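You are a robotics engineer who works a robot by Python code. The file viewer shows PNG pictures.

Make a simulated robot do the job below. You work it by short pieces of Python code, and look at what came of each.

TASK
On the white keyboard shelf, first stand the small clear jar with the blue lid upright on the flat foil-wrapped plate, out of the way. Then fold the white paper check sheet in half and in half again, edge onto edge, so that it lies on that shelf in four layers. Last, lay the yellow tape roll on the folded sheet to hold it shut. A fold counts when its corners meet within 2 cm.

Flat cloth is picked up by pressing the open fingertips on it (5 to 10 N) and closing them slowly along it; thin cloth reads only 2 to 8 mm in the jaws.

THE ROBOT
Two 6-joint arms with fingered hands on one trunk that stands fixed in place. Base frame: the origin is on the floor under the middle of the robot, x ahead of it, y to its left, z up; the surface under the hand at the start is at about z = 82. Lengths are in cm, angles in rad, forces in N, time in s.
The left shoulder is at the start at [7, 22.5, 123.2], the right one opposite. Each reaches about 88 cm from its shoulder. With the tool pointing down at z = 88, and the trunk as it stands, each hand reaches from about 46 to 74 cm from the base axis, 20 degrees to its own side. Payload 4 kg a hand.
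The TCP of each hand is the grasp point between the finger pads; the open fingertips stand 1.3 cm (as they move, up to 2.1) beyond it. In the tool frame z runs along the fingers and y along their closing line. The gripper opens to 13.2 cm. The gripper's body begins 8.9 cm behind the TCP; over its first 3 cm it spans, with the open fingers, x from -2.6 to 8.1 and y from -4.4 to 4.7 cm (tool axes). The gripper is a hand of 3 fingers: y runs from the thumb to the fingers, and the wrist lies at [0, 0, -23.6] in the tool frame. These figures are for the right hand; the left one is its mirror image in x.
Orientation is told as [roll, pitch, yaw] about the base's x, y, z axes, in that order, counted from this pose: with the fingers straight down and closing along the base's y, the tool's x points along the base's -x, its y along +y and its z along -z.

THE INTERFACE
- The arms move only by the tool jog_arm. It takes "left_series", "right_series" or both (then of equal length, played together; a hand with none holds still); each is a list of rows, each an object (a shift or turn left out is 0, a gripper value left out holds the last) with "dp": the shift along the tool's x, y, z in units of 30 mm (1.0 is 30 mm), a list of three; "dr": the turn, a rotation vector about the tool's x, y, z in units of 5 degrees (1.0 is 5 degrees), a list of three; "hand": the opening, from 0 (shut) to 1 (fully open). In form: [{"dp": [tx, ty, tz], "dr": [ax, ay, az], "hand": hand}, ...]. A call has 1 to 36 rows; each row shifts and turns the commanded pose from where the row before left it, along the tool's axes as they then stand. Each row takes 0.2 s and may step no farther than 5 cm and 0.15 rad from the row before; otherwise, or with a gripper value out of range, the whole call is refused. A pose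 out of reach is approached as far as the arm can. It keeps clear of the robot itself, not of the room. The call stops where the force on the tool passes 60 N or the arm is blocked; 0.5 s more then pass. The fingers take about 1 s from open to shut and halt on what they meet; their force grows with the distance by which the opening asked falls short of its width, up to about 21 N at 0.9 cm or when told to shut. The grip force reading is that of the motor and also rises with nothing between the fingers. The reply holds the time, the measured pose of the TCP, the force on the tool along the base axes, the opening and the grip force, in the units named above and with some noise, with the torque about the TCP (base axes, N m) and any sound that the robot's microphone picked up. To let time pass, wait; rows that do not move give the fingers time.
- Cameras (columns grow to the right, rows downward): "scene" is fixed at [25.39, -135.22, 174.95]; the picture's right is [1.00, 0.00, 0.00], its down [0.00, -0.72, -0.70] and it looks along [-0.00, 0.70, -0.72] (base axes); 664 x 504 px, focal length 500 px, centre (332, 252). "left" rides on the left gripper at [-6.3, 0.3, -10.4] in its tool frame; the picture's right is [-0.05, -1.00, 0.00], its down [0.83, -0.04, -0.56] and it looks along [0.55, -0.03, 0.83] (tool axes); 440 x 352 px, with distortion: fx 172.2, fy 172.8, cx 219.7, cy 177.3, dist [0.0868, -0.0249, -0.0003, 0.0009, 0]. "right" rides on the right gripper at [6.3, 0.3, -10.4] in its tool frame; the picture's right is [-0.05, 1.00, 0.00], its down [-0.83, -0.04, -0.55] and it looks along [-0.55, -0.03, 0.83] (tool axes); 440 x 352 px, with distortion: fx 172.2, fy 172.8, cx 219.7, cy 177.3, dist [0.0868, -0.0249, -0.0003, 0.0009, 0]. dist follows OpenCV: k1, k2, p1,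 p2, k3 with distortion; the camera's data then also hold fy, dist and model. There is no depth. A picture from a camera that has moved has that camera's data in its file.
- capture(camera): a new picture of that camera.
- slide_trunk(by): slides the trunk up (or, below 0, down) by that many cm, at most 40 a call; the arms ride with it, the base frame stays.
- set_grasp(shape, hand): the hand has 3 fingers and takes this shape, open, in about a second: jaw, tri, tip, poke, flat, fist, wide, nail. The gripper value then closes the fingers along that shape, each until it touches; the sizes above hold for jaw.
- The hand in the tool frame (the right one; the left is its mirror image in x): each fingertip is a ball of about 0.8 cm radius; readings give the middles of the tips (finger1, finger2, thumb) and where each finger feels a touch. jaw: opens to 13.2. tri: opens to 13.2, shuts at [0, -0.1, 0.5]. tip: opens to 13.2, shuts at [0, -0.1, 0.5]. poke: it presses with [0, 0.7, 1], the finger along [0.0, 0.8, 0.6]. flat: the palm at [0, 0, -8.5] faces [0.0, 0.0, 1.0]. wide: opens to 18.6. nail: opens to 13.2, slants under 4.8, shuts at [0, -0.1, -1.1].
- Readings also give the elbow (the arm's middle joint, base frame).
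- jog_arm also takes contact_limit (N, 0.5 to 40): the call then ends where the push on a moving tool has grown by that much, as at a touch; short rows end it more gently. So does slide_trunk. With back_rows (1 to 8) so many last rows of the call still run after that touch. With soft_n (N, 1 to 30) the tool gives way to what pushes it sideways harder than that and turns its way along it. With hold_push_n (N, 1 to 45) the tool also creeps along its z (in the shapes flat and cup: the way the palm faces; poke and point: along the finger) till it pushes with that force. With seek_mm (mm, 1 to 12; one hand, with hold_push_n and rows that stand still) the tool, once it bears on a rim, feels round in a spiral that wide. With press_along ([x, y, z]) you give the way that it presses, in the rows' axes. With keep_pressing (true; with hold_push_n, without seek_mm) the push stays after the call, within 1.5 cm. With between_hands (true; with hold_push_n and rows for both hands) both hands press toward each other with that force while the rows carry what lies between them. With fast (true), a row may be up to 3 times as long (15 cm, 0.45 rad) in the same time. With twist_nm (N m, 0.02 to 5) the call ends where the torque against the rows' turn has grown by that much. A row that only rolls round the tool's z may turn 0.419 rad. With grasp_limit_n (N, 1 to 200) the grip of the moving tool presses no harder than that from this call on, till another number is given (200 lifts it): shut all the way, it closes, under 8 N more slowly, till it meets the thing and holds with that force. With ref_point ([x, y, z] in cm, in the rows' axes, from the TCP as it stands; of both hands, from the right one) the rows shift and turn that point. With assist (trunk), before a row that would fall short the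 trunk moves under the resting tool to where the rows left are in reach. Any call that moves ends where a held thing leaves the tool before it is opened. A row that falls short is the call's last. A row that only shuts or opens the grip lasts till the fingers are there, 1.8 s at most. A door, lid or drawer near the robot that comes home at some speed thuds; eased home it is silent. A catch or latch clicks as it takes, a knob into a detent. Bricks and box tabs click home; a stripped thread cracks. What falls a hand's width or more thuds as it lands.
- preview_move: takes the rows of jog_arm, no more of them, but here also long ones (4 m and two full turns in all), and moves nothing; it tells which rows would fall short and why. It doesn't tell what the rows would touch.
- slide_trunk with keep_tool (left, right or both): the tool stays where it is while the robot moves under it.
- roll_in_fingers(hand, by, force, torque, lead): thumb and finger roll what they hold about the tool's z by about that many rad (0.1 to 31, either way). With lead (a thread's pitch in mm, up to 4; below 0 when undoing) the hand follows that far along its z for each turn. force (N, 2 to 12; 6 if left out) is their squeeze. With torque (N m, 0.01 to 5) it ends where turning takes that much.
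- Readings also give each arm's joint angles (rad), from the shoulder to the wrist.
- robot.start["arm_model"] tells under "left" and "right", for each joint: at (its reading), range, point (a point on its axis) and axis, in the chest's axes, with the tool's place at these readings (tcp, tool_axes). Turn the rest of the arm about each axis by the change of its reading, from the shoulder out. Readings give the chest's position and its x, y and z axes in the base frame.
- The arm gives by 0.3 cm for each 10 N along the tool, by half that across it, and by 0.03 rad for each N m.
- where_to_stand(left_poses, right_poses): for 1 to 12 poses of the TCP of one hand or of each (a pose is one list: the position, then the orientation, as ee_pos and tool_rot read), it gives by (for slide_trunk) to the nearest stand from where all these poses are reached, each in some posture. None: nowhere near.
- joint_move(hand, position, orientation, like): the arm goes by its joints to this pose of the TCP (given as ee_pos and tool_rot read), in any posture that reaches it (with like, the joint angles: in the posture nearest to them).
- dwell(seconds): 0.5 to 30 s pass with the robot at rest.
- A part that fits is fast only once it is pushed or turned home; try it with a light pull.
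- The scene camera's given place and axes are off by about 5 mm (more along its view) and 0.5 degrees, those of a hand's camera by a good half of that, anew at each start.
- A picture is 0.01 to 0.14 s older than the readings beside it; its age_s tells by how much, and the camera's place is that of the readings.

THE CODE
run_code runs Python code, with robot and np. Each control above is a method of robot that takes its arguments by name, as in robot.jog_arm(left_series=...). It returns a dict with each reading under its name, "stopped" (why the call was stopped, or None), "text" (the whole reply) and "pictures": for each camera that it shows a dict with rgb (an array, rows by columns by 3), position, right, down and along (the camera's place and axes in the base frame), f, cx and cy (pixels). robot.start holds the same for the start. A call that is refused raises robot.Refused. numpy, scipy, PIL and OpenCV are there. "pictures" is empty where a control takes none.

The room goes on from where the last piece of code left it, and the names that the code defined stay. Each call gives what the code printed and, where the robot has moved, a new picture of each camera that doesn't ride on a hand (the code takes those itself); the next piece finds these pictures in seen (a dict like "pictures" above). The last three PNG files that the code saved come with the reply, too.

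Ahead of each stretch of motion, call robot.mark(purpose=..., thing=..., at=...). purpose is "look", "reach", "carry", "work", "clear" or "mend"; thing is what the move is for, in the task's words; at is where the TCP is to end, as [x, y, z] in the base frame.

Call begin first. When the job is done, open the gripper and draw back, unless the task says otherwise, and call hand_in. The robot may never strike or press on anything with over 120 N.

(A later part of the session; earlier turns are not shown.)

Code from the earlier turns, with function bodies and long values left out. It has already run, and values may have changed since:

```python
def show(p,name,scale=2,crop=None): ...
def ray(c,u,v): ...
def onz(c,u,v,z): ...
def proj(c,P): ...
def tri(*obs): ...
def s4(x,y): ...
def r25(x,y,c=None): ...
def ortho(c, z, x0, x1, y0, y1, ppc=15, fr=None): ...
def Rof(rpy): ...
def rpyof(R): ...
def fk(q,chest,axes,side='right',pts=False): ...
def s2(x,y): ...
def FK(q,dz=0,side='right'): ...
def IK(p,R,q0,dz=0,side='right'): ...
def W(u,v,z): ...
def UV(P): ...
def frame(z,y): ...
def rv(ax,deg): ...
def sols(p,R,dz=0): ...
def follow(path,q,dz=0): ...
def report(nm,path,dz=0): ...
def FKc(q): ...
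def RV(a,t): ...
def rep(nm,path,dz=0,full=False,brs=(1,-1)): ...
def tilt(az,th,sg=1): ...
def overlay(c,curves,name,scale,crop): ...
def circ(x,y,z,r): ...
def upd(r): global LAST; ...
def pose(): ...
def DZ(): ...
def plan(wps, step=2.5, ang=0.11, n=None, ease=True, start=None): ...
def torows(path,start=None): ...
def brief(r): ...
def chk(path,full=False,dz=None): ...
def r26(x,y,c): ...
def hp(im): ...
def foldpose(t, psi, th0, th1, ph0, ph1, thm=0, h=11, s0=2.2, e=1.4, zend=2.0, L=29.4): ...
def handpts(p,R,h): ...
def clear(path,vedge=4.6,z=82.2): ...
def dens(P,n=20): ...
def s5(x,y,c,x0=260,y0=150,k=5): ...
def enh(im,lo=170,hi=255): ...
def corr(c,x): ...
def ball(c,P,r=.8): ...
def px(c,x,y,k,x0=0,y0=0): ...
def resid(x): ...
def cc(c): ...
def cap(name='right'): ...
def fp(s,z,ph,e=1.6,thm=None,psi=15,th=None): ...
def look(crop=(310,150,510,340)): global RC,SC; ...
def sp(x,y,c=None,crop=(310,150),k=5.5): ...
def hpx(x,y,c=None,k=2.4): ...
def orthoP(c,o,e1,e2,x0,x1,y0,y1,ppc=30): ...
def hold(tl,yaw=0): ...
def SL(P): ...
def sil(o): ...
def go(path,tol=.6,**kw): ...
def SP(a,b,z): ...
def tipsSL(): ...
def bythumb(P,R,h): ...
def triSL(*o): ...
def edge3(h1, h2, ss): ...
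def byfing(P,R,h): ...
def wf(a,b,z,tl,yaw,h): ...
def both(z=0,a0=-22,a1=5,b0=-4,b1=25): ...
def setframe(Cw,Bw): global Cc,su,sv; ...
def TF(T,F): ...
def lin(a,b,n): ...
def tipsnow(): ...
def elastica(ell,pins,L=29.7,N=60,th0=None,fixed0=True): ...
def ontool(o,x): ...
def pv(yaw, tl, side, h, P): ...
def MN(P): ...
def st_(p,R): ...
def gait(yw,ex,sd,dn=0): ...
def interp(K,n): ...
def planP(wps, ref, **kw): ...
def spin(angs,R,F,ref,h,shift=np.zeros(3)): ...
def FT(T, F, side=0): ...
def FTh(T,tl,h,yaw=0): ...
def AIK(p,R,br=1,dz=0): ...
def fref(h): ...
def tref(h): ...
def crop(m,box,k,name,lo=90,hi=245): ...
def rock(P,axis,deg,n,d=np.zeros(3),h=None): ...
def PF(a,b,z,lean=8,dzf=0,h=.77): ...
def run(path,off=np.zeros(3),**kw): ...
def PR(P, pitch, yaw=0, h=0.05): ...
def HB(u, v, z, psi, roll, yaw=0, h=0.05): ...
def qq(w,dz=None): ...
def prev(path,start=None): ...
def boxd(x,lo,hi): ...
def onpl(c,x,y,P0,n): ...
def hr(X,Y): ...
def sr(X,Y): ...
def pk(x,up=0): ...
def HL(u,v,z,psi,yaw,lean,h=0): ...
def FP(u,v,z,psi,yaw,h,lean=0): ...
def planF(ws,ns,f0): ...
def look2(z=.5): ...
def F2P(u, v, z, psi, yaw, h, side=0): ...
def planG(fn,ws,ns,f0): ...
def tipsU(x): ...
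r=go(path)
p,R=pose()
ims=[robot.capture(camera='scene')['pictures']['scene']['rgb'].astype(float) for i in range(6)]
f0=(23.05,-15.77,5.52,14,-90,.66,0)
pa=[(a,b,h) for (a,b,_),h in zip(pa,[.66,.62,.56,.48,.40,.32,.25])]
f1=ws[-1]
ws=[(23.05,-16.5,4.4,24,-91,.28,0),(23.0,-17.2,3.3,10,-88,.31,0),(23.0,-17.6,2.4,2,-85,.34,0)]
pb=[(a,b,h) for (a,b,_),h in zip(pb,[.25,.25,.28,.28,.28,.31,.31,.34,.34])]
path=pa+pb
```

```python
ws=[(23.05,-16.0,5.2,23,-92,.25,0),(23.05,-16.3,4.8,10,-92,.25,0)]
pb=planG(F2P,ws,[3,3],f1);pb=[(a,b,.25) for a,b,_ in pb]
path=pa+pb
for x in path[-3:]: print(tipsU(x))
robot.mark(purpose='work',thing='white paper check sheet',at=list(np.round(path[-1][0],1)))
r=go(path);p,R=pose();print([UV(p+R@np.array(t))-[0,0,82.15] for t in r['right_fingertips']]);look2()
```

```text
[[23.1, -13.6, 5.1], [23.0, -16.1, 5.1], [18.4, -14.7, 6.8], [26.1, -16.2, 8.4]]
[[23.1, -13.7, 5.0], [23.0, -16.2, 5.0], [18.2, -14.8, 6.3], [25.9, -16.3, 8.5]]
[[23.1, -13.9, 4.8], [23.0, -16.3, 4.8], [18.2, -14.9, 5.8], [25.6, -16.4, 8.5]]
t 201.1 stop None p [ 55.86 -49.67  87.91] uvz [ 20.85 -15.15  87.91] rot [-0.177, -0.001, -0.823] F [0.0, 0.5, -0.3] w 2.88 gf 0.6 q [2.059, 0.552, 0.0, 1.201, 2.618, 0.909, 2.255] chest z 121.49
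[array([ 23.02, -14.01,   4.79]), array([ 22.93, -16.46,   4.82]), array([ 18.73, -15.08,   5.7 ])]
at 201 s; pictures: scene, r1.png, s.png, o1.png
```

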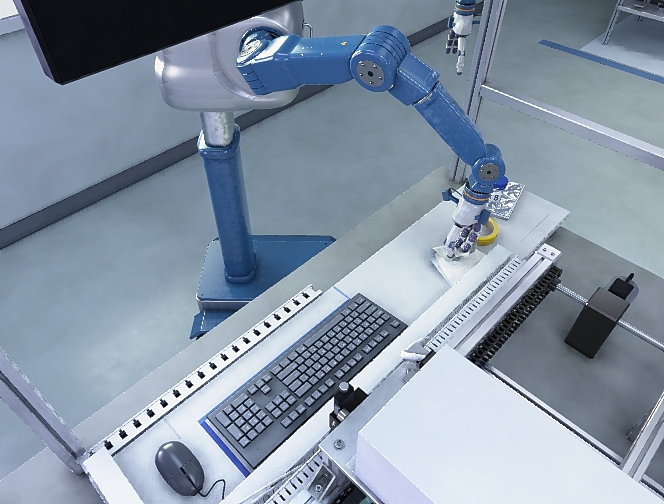

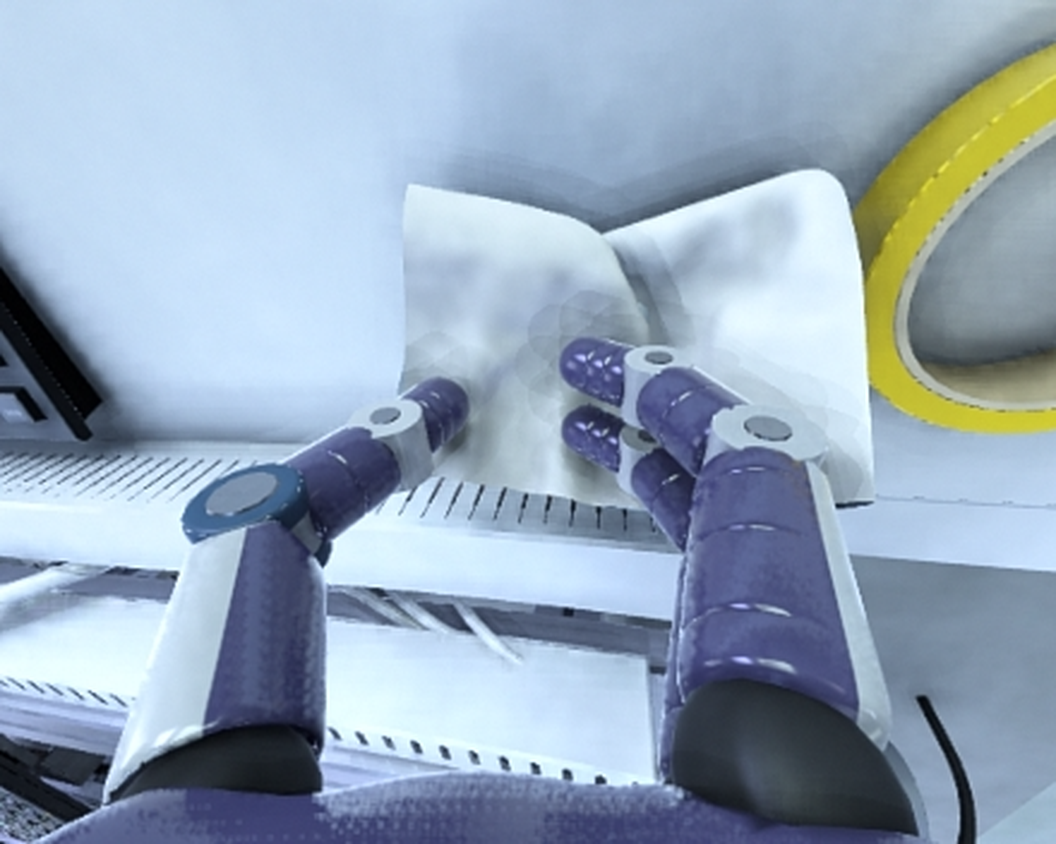

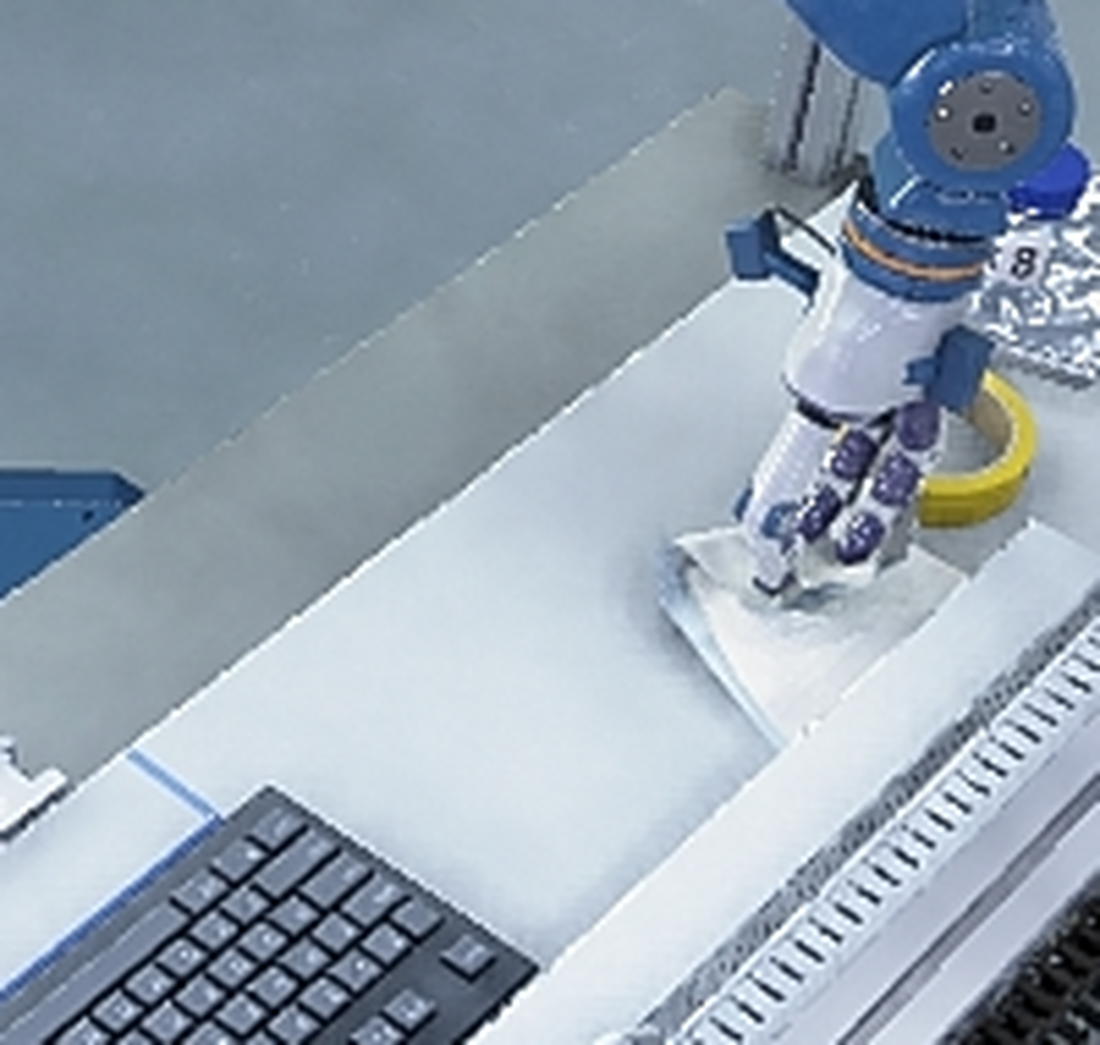

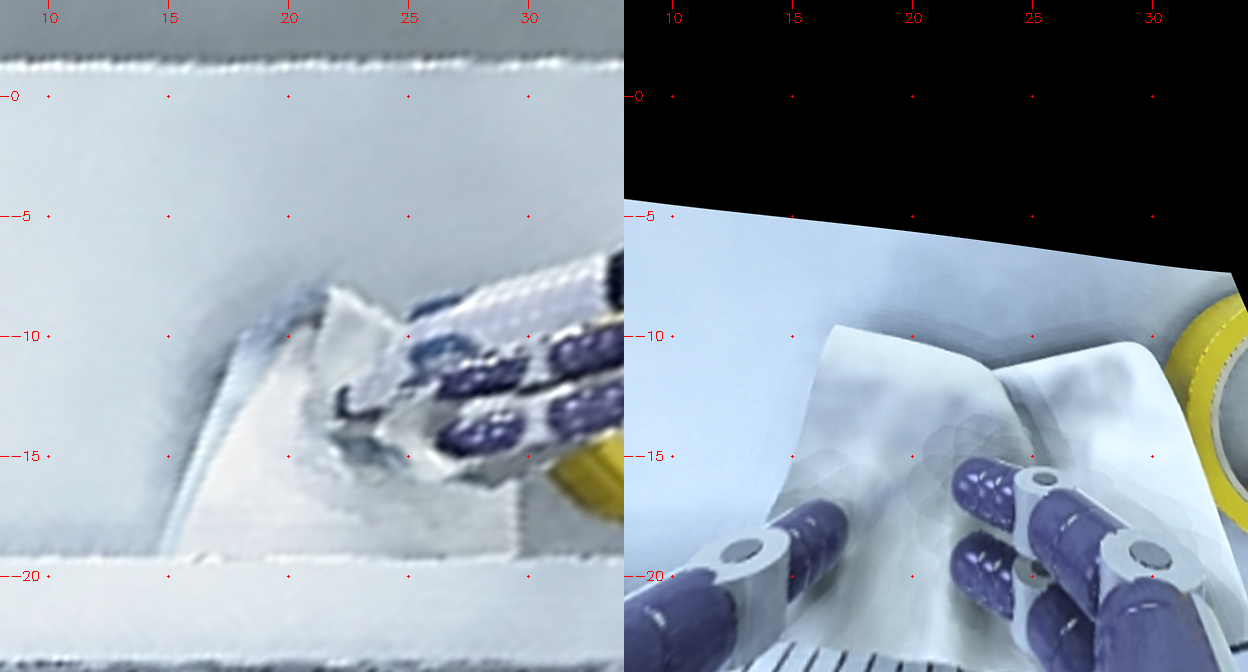

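```python
f1=(22.95,-16.45,4.82,10,-92,.21,0)
ws=[(23.1,-17.1,3.6,5,-90,.27,0),(23.3,-17.6,2.2,1,-86,.33,0)]
pb=planG(F2P,ws,[4,4],f1);path=[(a,b,h) for (a,b,_),h in zip(pb,[.25,.25,.28,.28,.28,.31,.31,.34])];chk(path)
robot.mark(purpose='work',thing='white paper check sheet',at=list(np.round(path[-1][0],1)))
r=go(path);p,R=pose();print([UV(p+R@np.array(t))-[0,0,82.15] for t in r['right_fingertips']]);look2()
```

```text
rows 8 margin 0.10@7 top elbow uvz [ 13.1    6.61 130.97] end q [2.01 0.64 1.17 2.76 0.78 1.96]
t 203.2 stop None p [ 56.48 -50.99  85.24] uvz [ 20.36 -16.53  85.24] rot [-0.009, -0.002, -0.714] F [-1.3, 1.1, 2.3] w 4.56 gf 4.1 q [2.019, 0.646, 0.0, 1.176, 2.765, 0.782, 1.958] chest z 121.49
[array([ 23.26, -15.1 ,   2.57]), array([ 23.57, -17.52,   2.5 ]), array([ 17.05, -16.75,   2.66])]
at 204 s; pictures: scene, r1.png, s.png, o1.png
```

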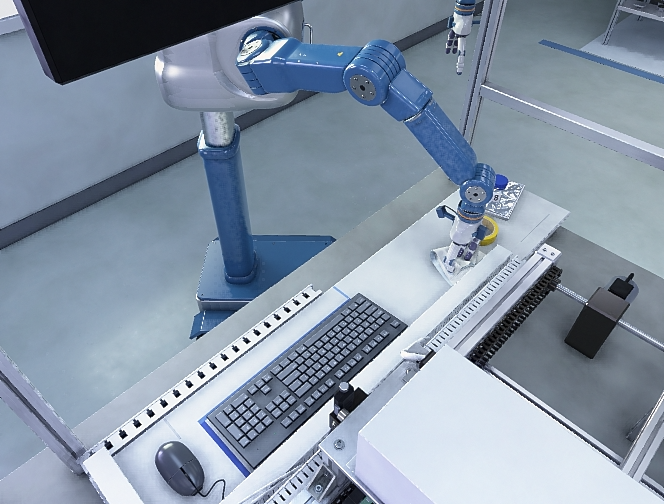

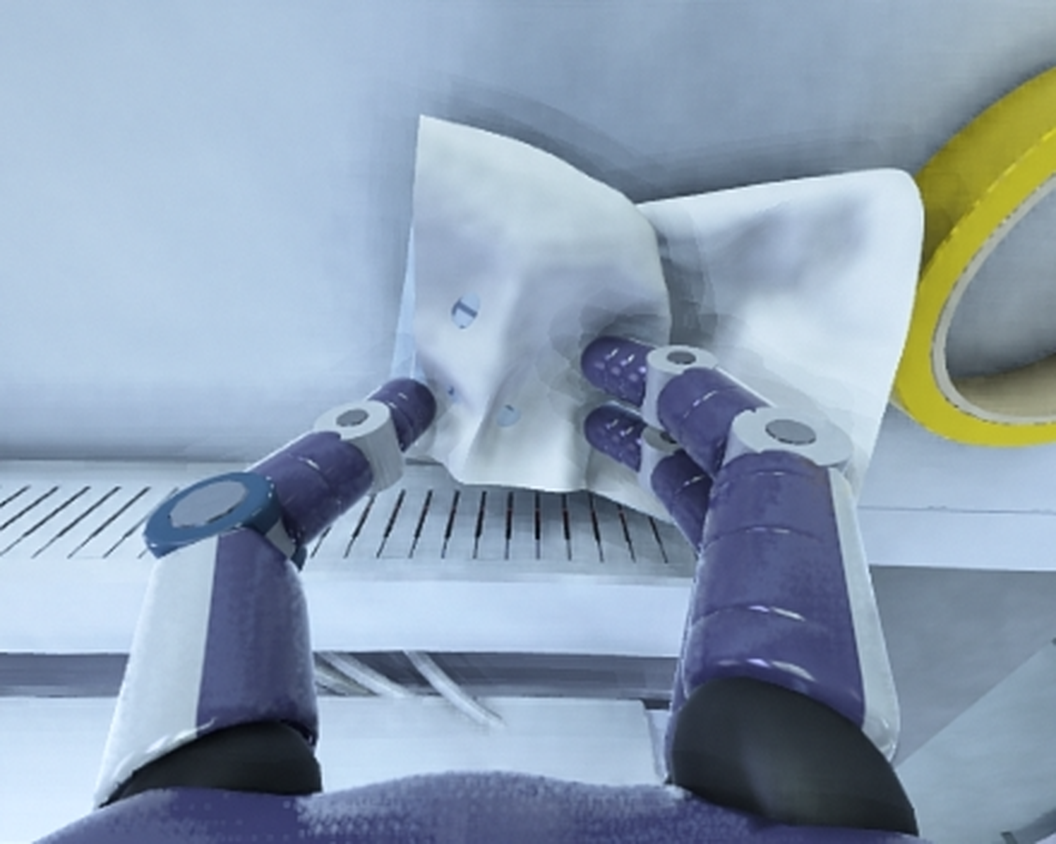

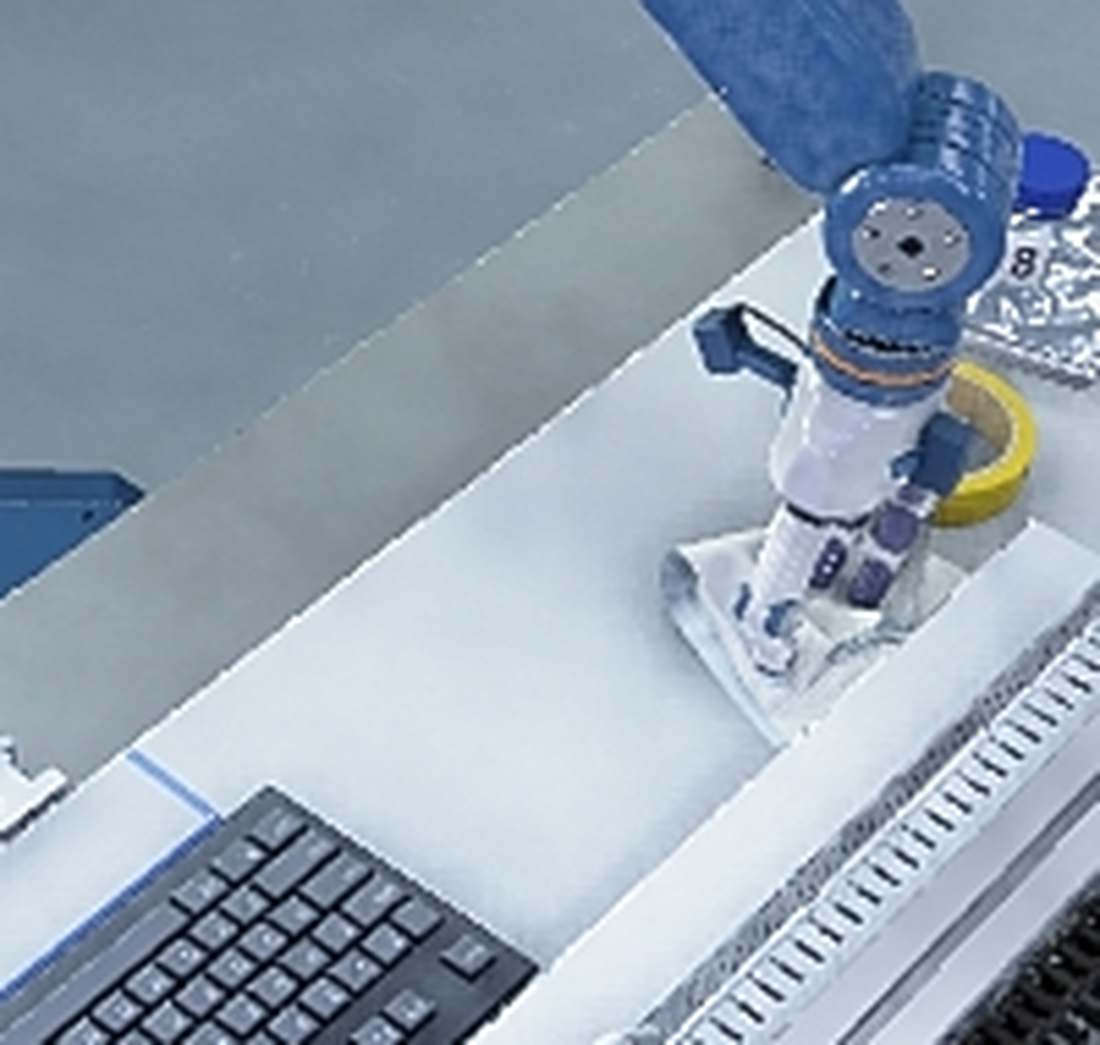

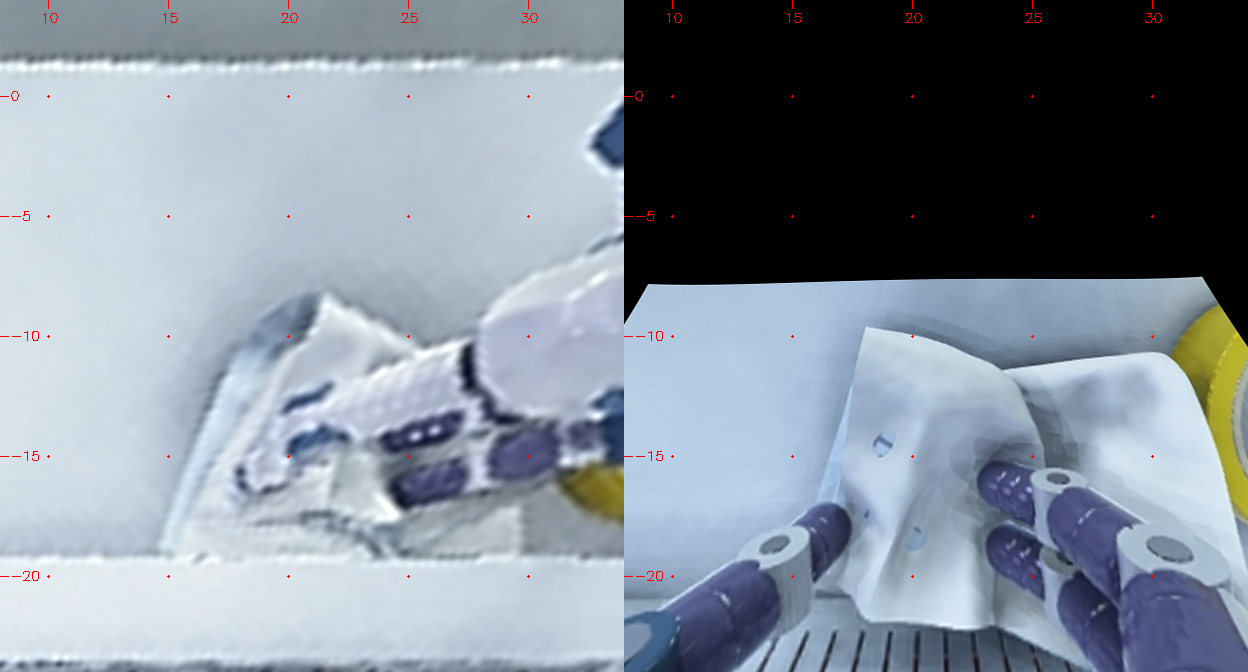

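```python
f1=(23.57,-17.52,2.5,.5,-86,.34,0)
ws=[(23.5,-16.6,4.4,9,-88,.46,0),(23.6,-14.3,6.4,12,-90,.46,0),(24.0,-10.8,7.2,10,-90,.46,0)]
pb=planG(F2P,ws,[3,3,4],f1);path=[(a,b,h) for (a,b,_),h in zip(pb,[.38,.42]+[.46]*8)];chk(path)
robot.mark(purpose='reach',thing='white paper check sheet',at=list(np.round(path[-1][0],1)))
r=go(path,grasp_limit_n=1);p,R=pose();print([UV(p+R@np.array(t))-[0,0,82.15] for t in r['right_fingertips']]);look2()
```

```text
rows 10 margin 0.17@0 top elbow uvz [  9.96   8.19 135.98] end q [2.28 0.61 1.54 2.39 0.85 2.45]
t 206.0 stop None p [ 51.61 -46.1   90.34] uvz [20.37 -9.62 90.34] rot [-0.18, 0.0, -0.786] F [-0.2, 0.8, 0.4] w 6.04 gf 0.1 q [2.272, 0.597, 0.0, 1.529, 2.395, 0.848, 2.449] chest z 121.49
[array([24.01, -8.41,  6.96]), array([ 24.06, -10.83,   7.04]), array([16.39, -9.7 ,  8.53])]
at 206 s; pictures: scene, r1.png, s.png, o1.png
```

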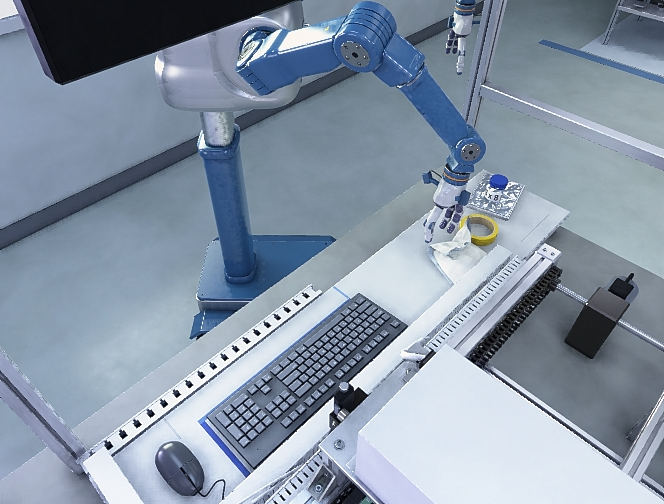

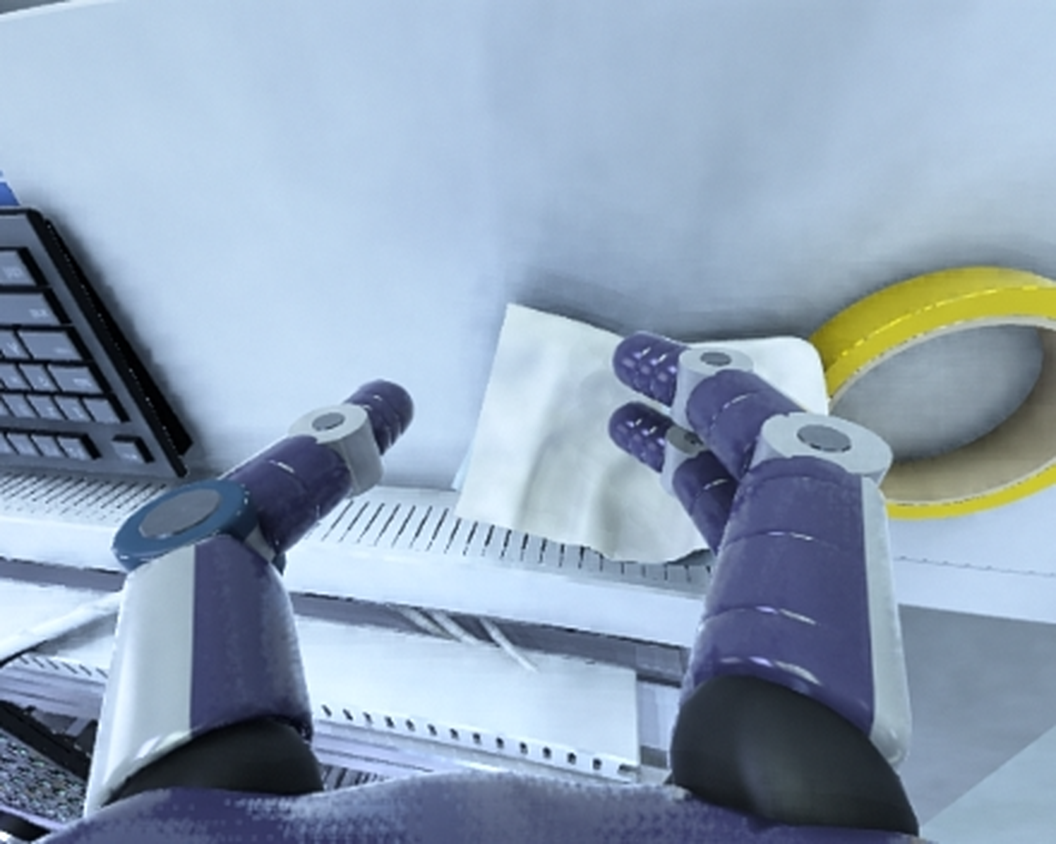

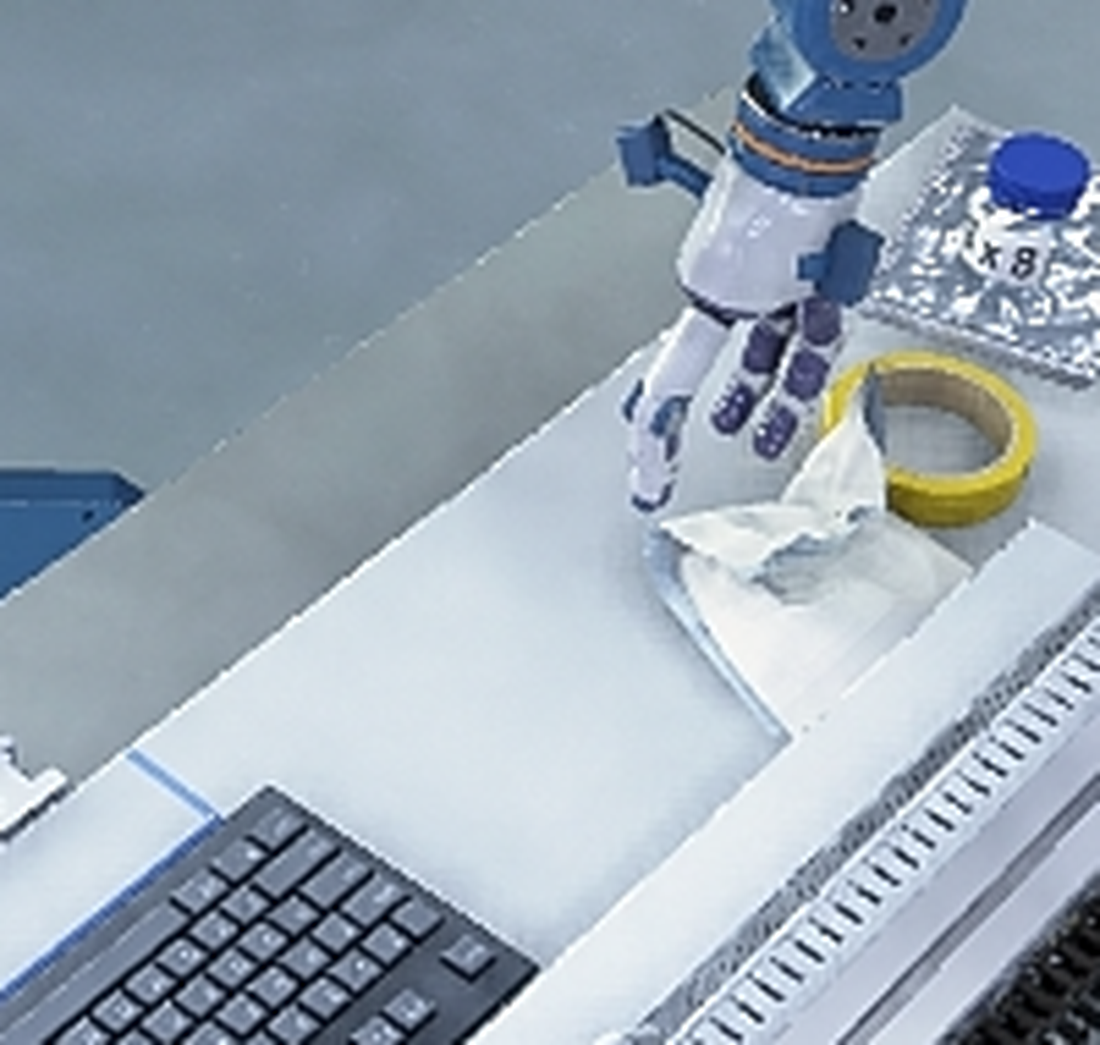

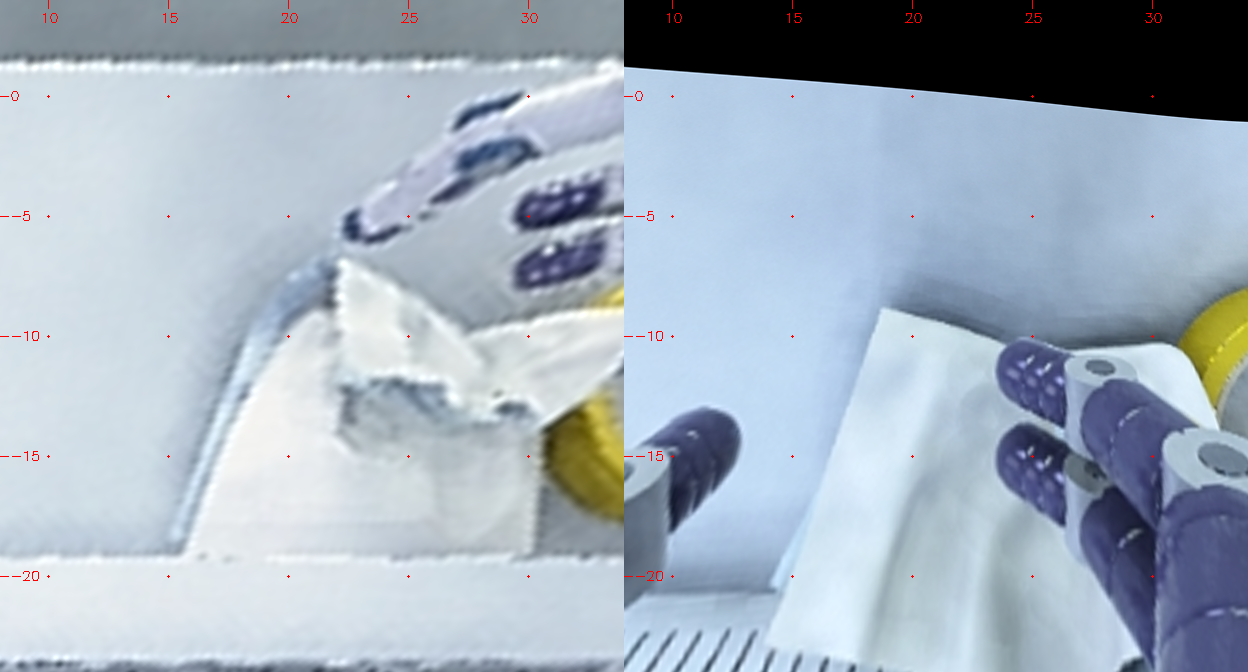

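```python
ims=[robot.capture(camera='scene')['pictures']['scene']['rgb'].astype(float) for i in range(6)]
crop(np.mean(ims,0),(420,208,496,292),13,'s.png',110,250)
for nm,a,b in [('kink',(663,523),(510,304)),('A',(748,583),(456,517))]:
    P,e=tri(sp(*a),hpx(*b));print(nm,UV(P)-[0,0,82.15],e)
for nm,xy in [('D',(454,485)),('rim fold',(805,337)),('rim',(828,400))]:
    o,d=ray(*hpx(*xy));print(nm,[np.round(UV(o+d*(82.15+z-o[2])/d[2])[:2],1).tolist() for z in (0,1,2,3,4)])
o,d=ray(*sp(870,368));print([np.round(UV(o+d*(82.15+z-o[2])/d[2])[:2],1).tolist() for z in (7,8,9,10)])
```

```text
kink [19.66 -8.13  3.28] [0.22, 0.22]
A [ 16.94 -15.28   6.82] [0.68, 0.68]
D [[14.0, -20.6], [14.5, -19.7], [15.1, -18.7], [15.6, -17.8], [16.1, -16.8]]
rim fold [[31.1, -10.5], [30.7, -10.1], [30.3, -9.7], [29.9, -9.3], [29.5, -8.9]]
rim [[32.8, -13.4], [32.3, -12.9], [31.8, -12.3], [31.3, -11.7], [30.8, -11.2]]
[[31.5, -10.8], [30.5, -11.3], [29.4, -11.8], [28.3, -12.3]]
at 206 s; pictures: s.png
```

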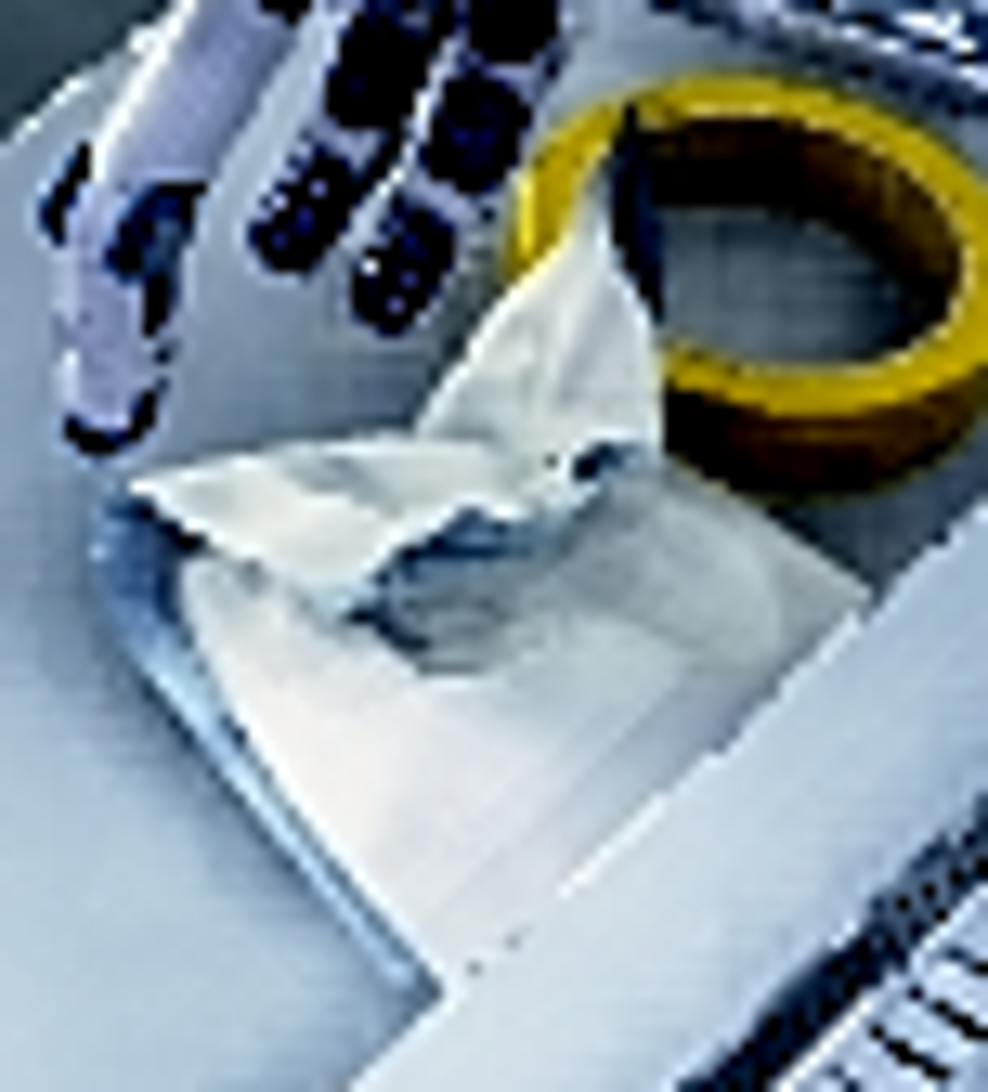

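```python
f1=(24.06,-10.83,7.04,10,-90,.46,0)
ws=[(26.3,-9.0,5.9,4,-95,.38,0),(27.3,-9.3,4.4,1,-97,.345,0),(27.3,-10.2,3.7,0,-97,.345,0),(27.1,-11.9,2.6,0,-95,.39,0),(26.9,-13.2,1.5,0,-92,.445,0)]
pb=planG(F2P,ws,[3,2,2,3,3],f1);path=[(a,b,h) for (a,b,_),h in zip(pb,[.42,.385,.345,.345,.345,.345,.345,.345,.37,.395,.395,.42,.445])];chk(path);prev(path)
for x in path: print(tipsU(x)[:3],boxd(x,(30.4,-15,80),(40,-10,84.6)))
```

```text
rows 13 margin 0.17@12 top elbow uvz [ 10.19   8.31 136.17] end q [2.08 0.6  1.38 2.69 0.66 2.22]
every row is in reach
[[24.9, -7.4, 6.8], [24.8, -9.9, 6.8], [17.7, -8.4, 7.9]] 6.1
[[25.7, -6.8, 6.4], [25.5, -9.2, 6.4], [18.9, -7.6, 7.2]] 5.5
[[26.3, -6.5, 5.9], [26.1, -9.0, 5.9], [19.9, -7.2, 6.5]] 4.8
[[27.1, -6.7, 5.1], [26.9, -9.1, 5.1], [20.8, -7.2, 5.5]] 3.7
[[27.6, -6.9, 4.4], [27.3, -9.3, 4.4], [21.2, -7.3, 4.6]] 2.9
[[27.6, -7.3, 4.0], [27.3, -9.7, 4.0], [21.2, -7.7, 4.2]] 2.7
[[27.6, -7.8, 3.7], [27.3, -10.2, 3.7], [21.2, -8.2, 3.8]] 2.4
[[27.5, -8.3, 3.3], [27.2, -10.7, 3.3], [21.1, -8.8, 3.4]] 2.2
[[27.4, -8.9, 3.0], [27.2, -11.4, 3.0], [20.7, -9.5, 3.1]] 1.9
[[27.3, -9.5, 2.6], [27.1, -11.9, 2.6], [20.3, -10.1, 2.7]] 1.5
[[27.1, -9.9, 2.2], [27.0, -12.4, 2.2], [20.1, -10.7, 2.3]] 1.5
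[[27.1, -10.4, 1.9], [26.9, -12.8, 1.9], [19.7, -11.2, 2.0]] 1.3
[[27.0, -10.8, 1.5], [26.9, -13.2, 1.5], [19.4, -11.7, 1.6]] 1.3
at 206 s; pictures: scene
```

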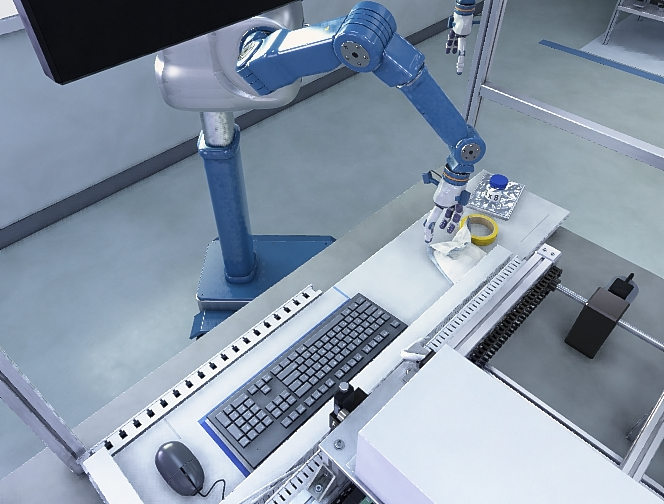

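```python
robot.mark(purpose='work',thing='white paper check sheet',at=list(np.round(path[-1][0],1)))
r=go(path[:10]);p,R=pose();print([UV(p+R@np.array(t))-[0,0,82.15] for t in r['right_fingertips']]);look2()
```

```text
t 208.4 stop None p [ 54.47 -44.28  85.23] uvz [ 23.68 -10.36  85.23] rot [0.001, 0.002, -0.87] F [0.1, 0.5, -0.3] w 5.15 gf 0.1 q [2.136, 0.595, 0.0, 1.457, 2.635, 0.644, 2.335] chest z 121.49
[array([27.15, -9.41,  2.62]), array([ 26.83, -11.77,   2.58]), array([ 20.26, -10.07,   2.74])]
at 209 s; pictures: scene, r1.png, s.png, o1.png
```

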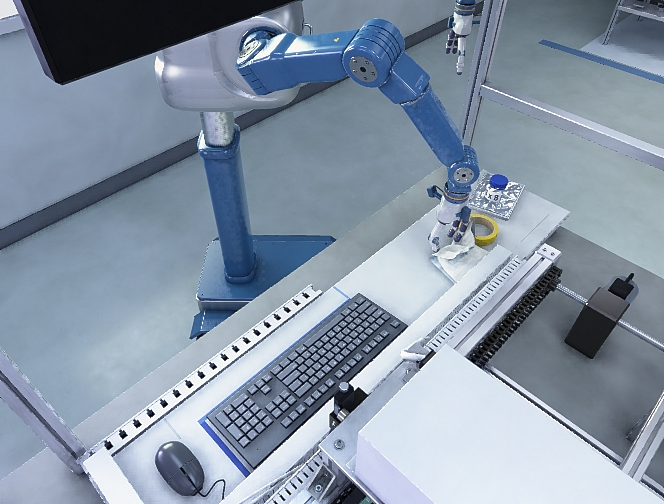

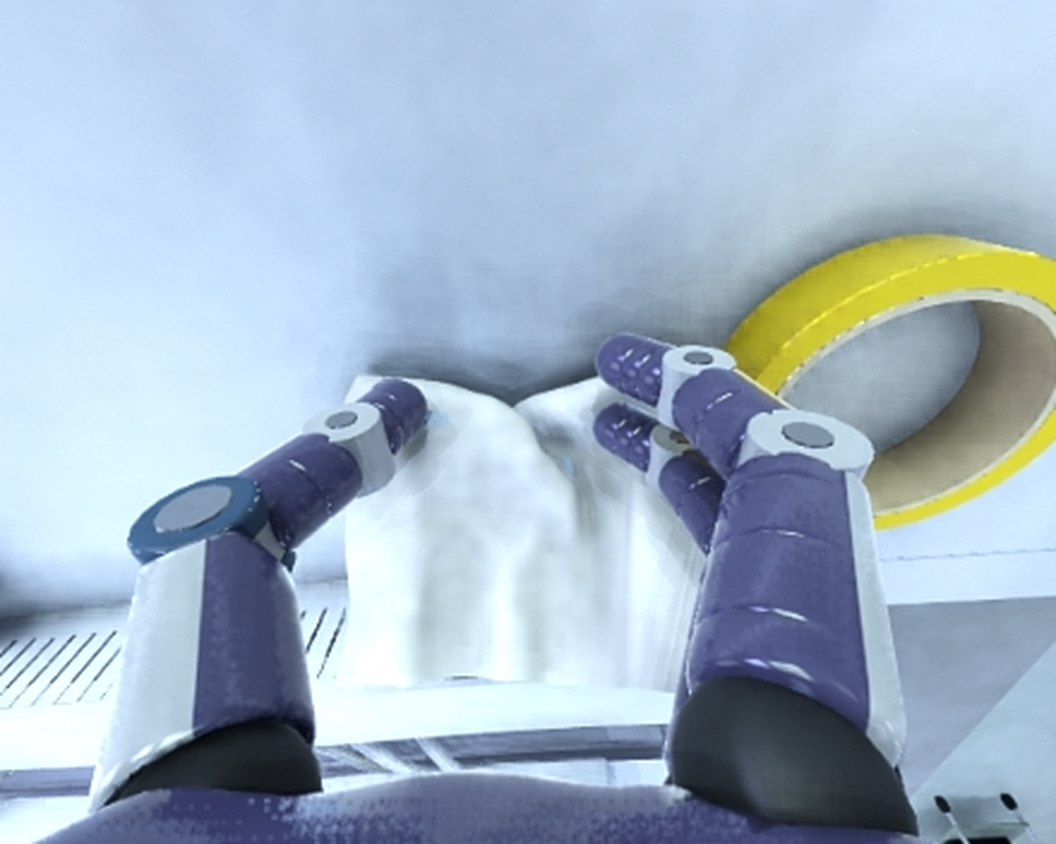

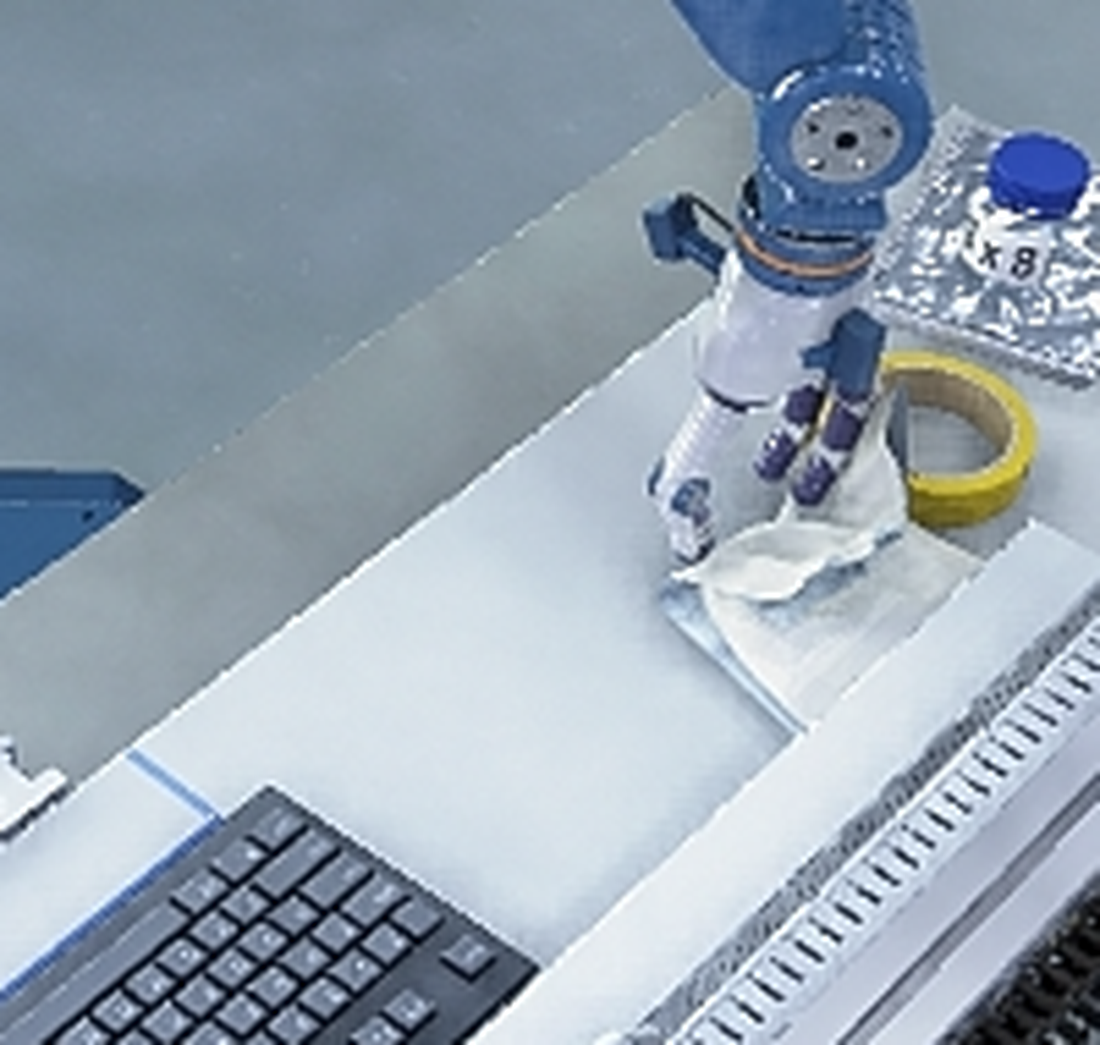

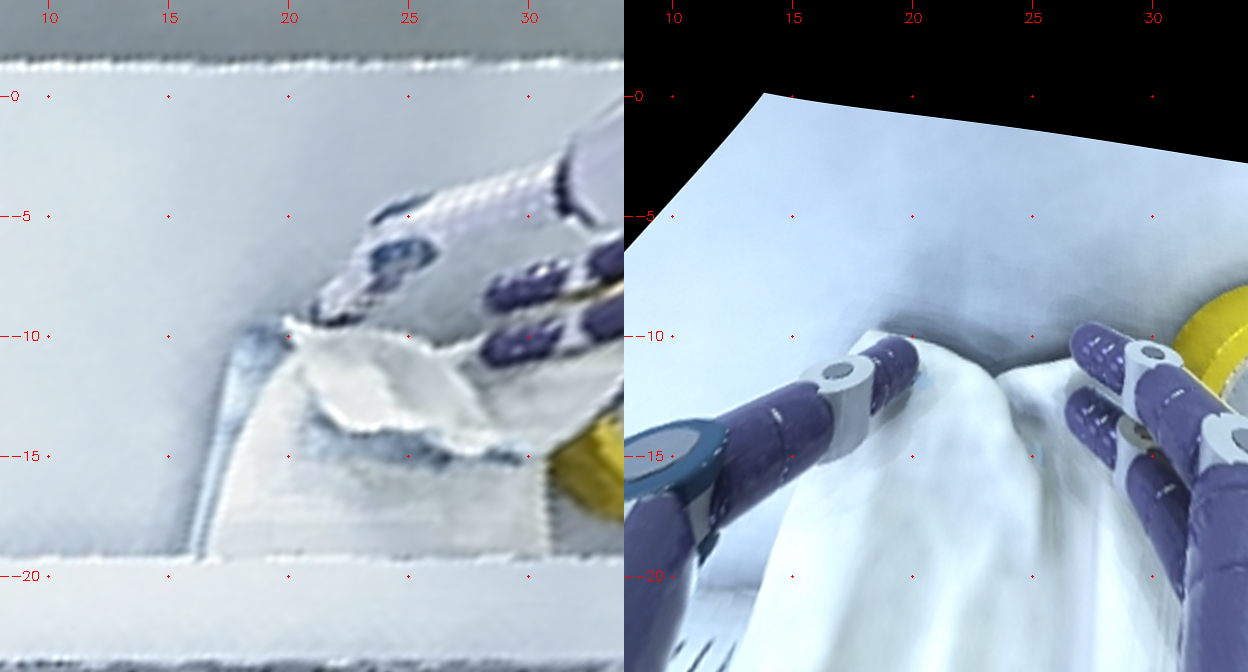

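```python
f1=(26.83,-11.77,2.58,0,-95,.39,0)
ws=[(26.8,-12.8,1.9,0,-92,.42,0),(26.7,-13.3,1.15,0,-89,.445,0)]
pb=planG(F2P,ws,[3,3],f1);path=[(a,b,h) for (a,b,_),h in zip(pb,[.395,.42,.42,.42,.445,.445])]
print(tipsU(path[-1]))
r=go(path);p,R=pose();print([UV(p+R@np.array(t))-[0,0,82.15] for t in r['right_fingertips']],r['right_moment']);look2()
```

```text
[[26.7, -10.9, 1.2], [26.7, -13.3, 1.2], [19.1, -12.2, 1.2], [28.0, -13.3, 5.3]]
t 210.3 stop None p [ 55.27 -45.89  83.96] uvz [ 23.11 -12.06  83.96] rot [0.005, 0.002, -0.77] F [-2.0, 1.2, 3.0] w 6.09 gf 0.1 q [2.066, 0.599, 0.0, 1.358, 2.719, 0.661, 2.138] chest z 121.63
[array([ 26.81, -10.86,   1.33]), array([ 26.93, -13.1 ,   1.36]), array([ 19.11, -12.11,   1.46])] [0.08, -0.04, 0.04]
at 210 s; pictures: scene, r1.png, s.png, o1.png
```

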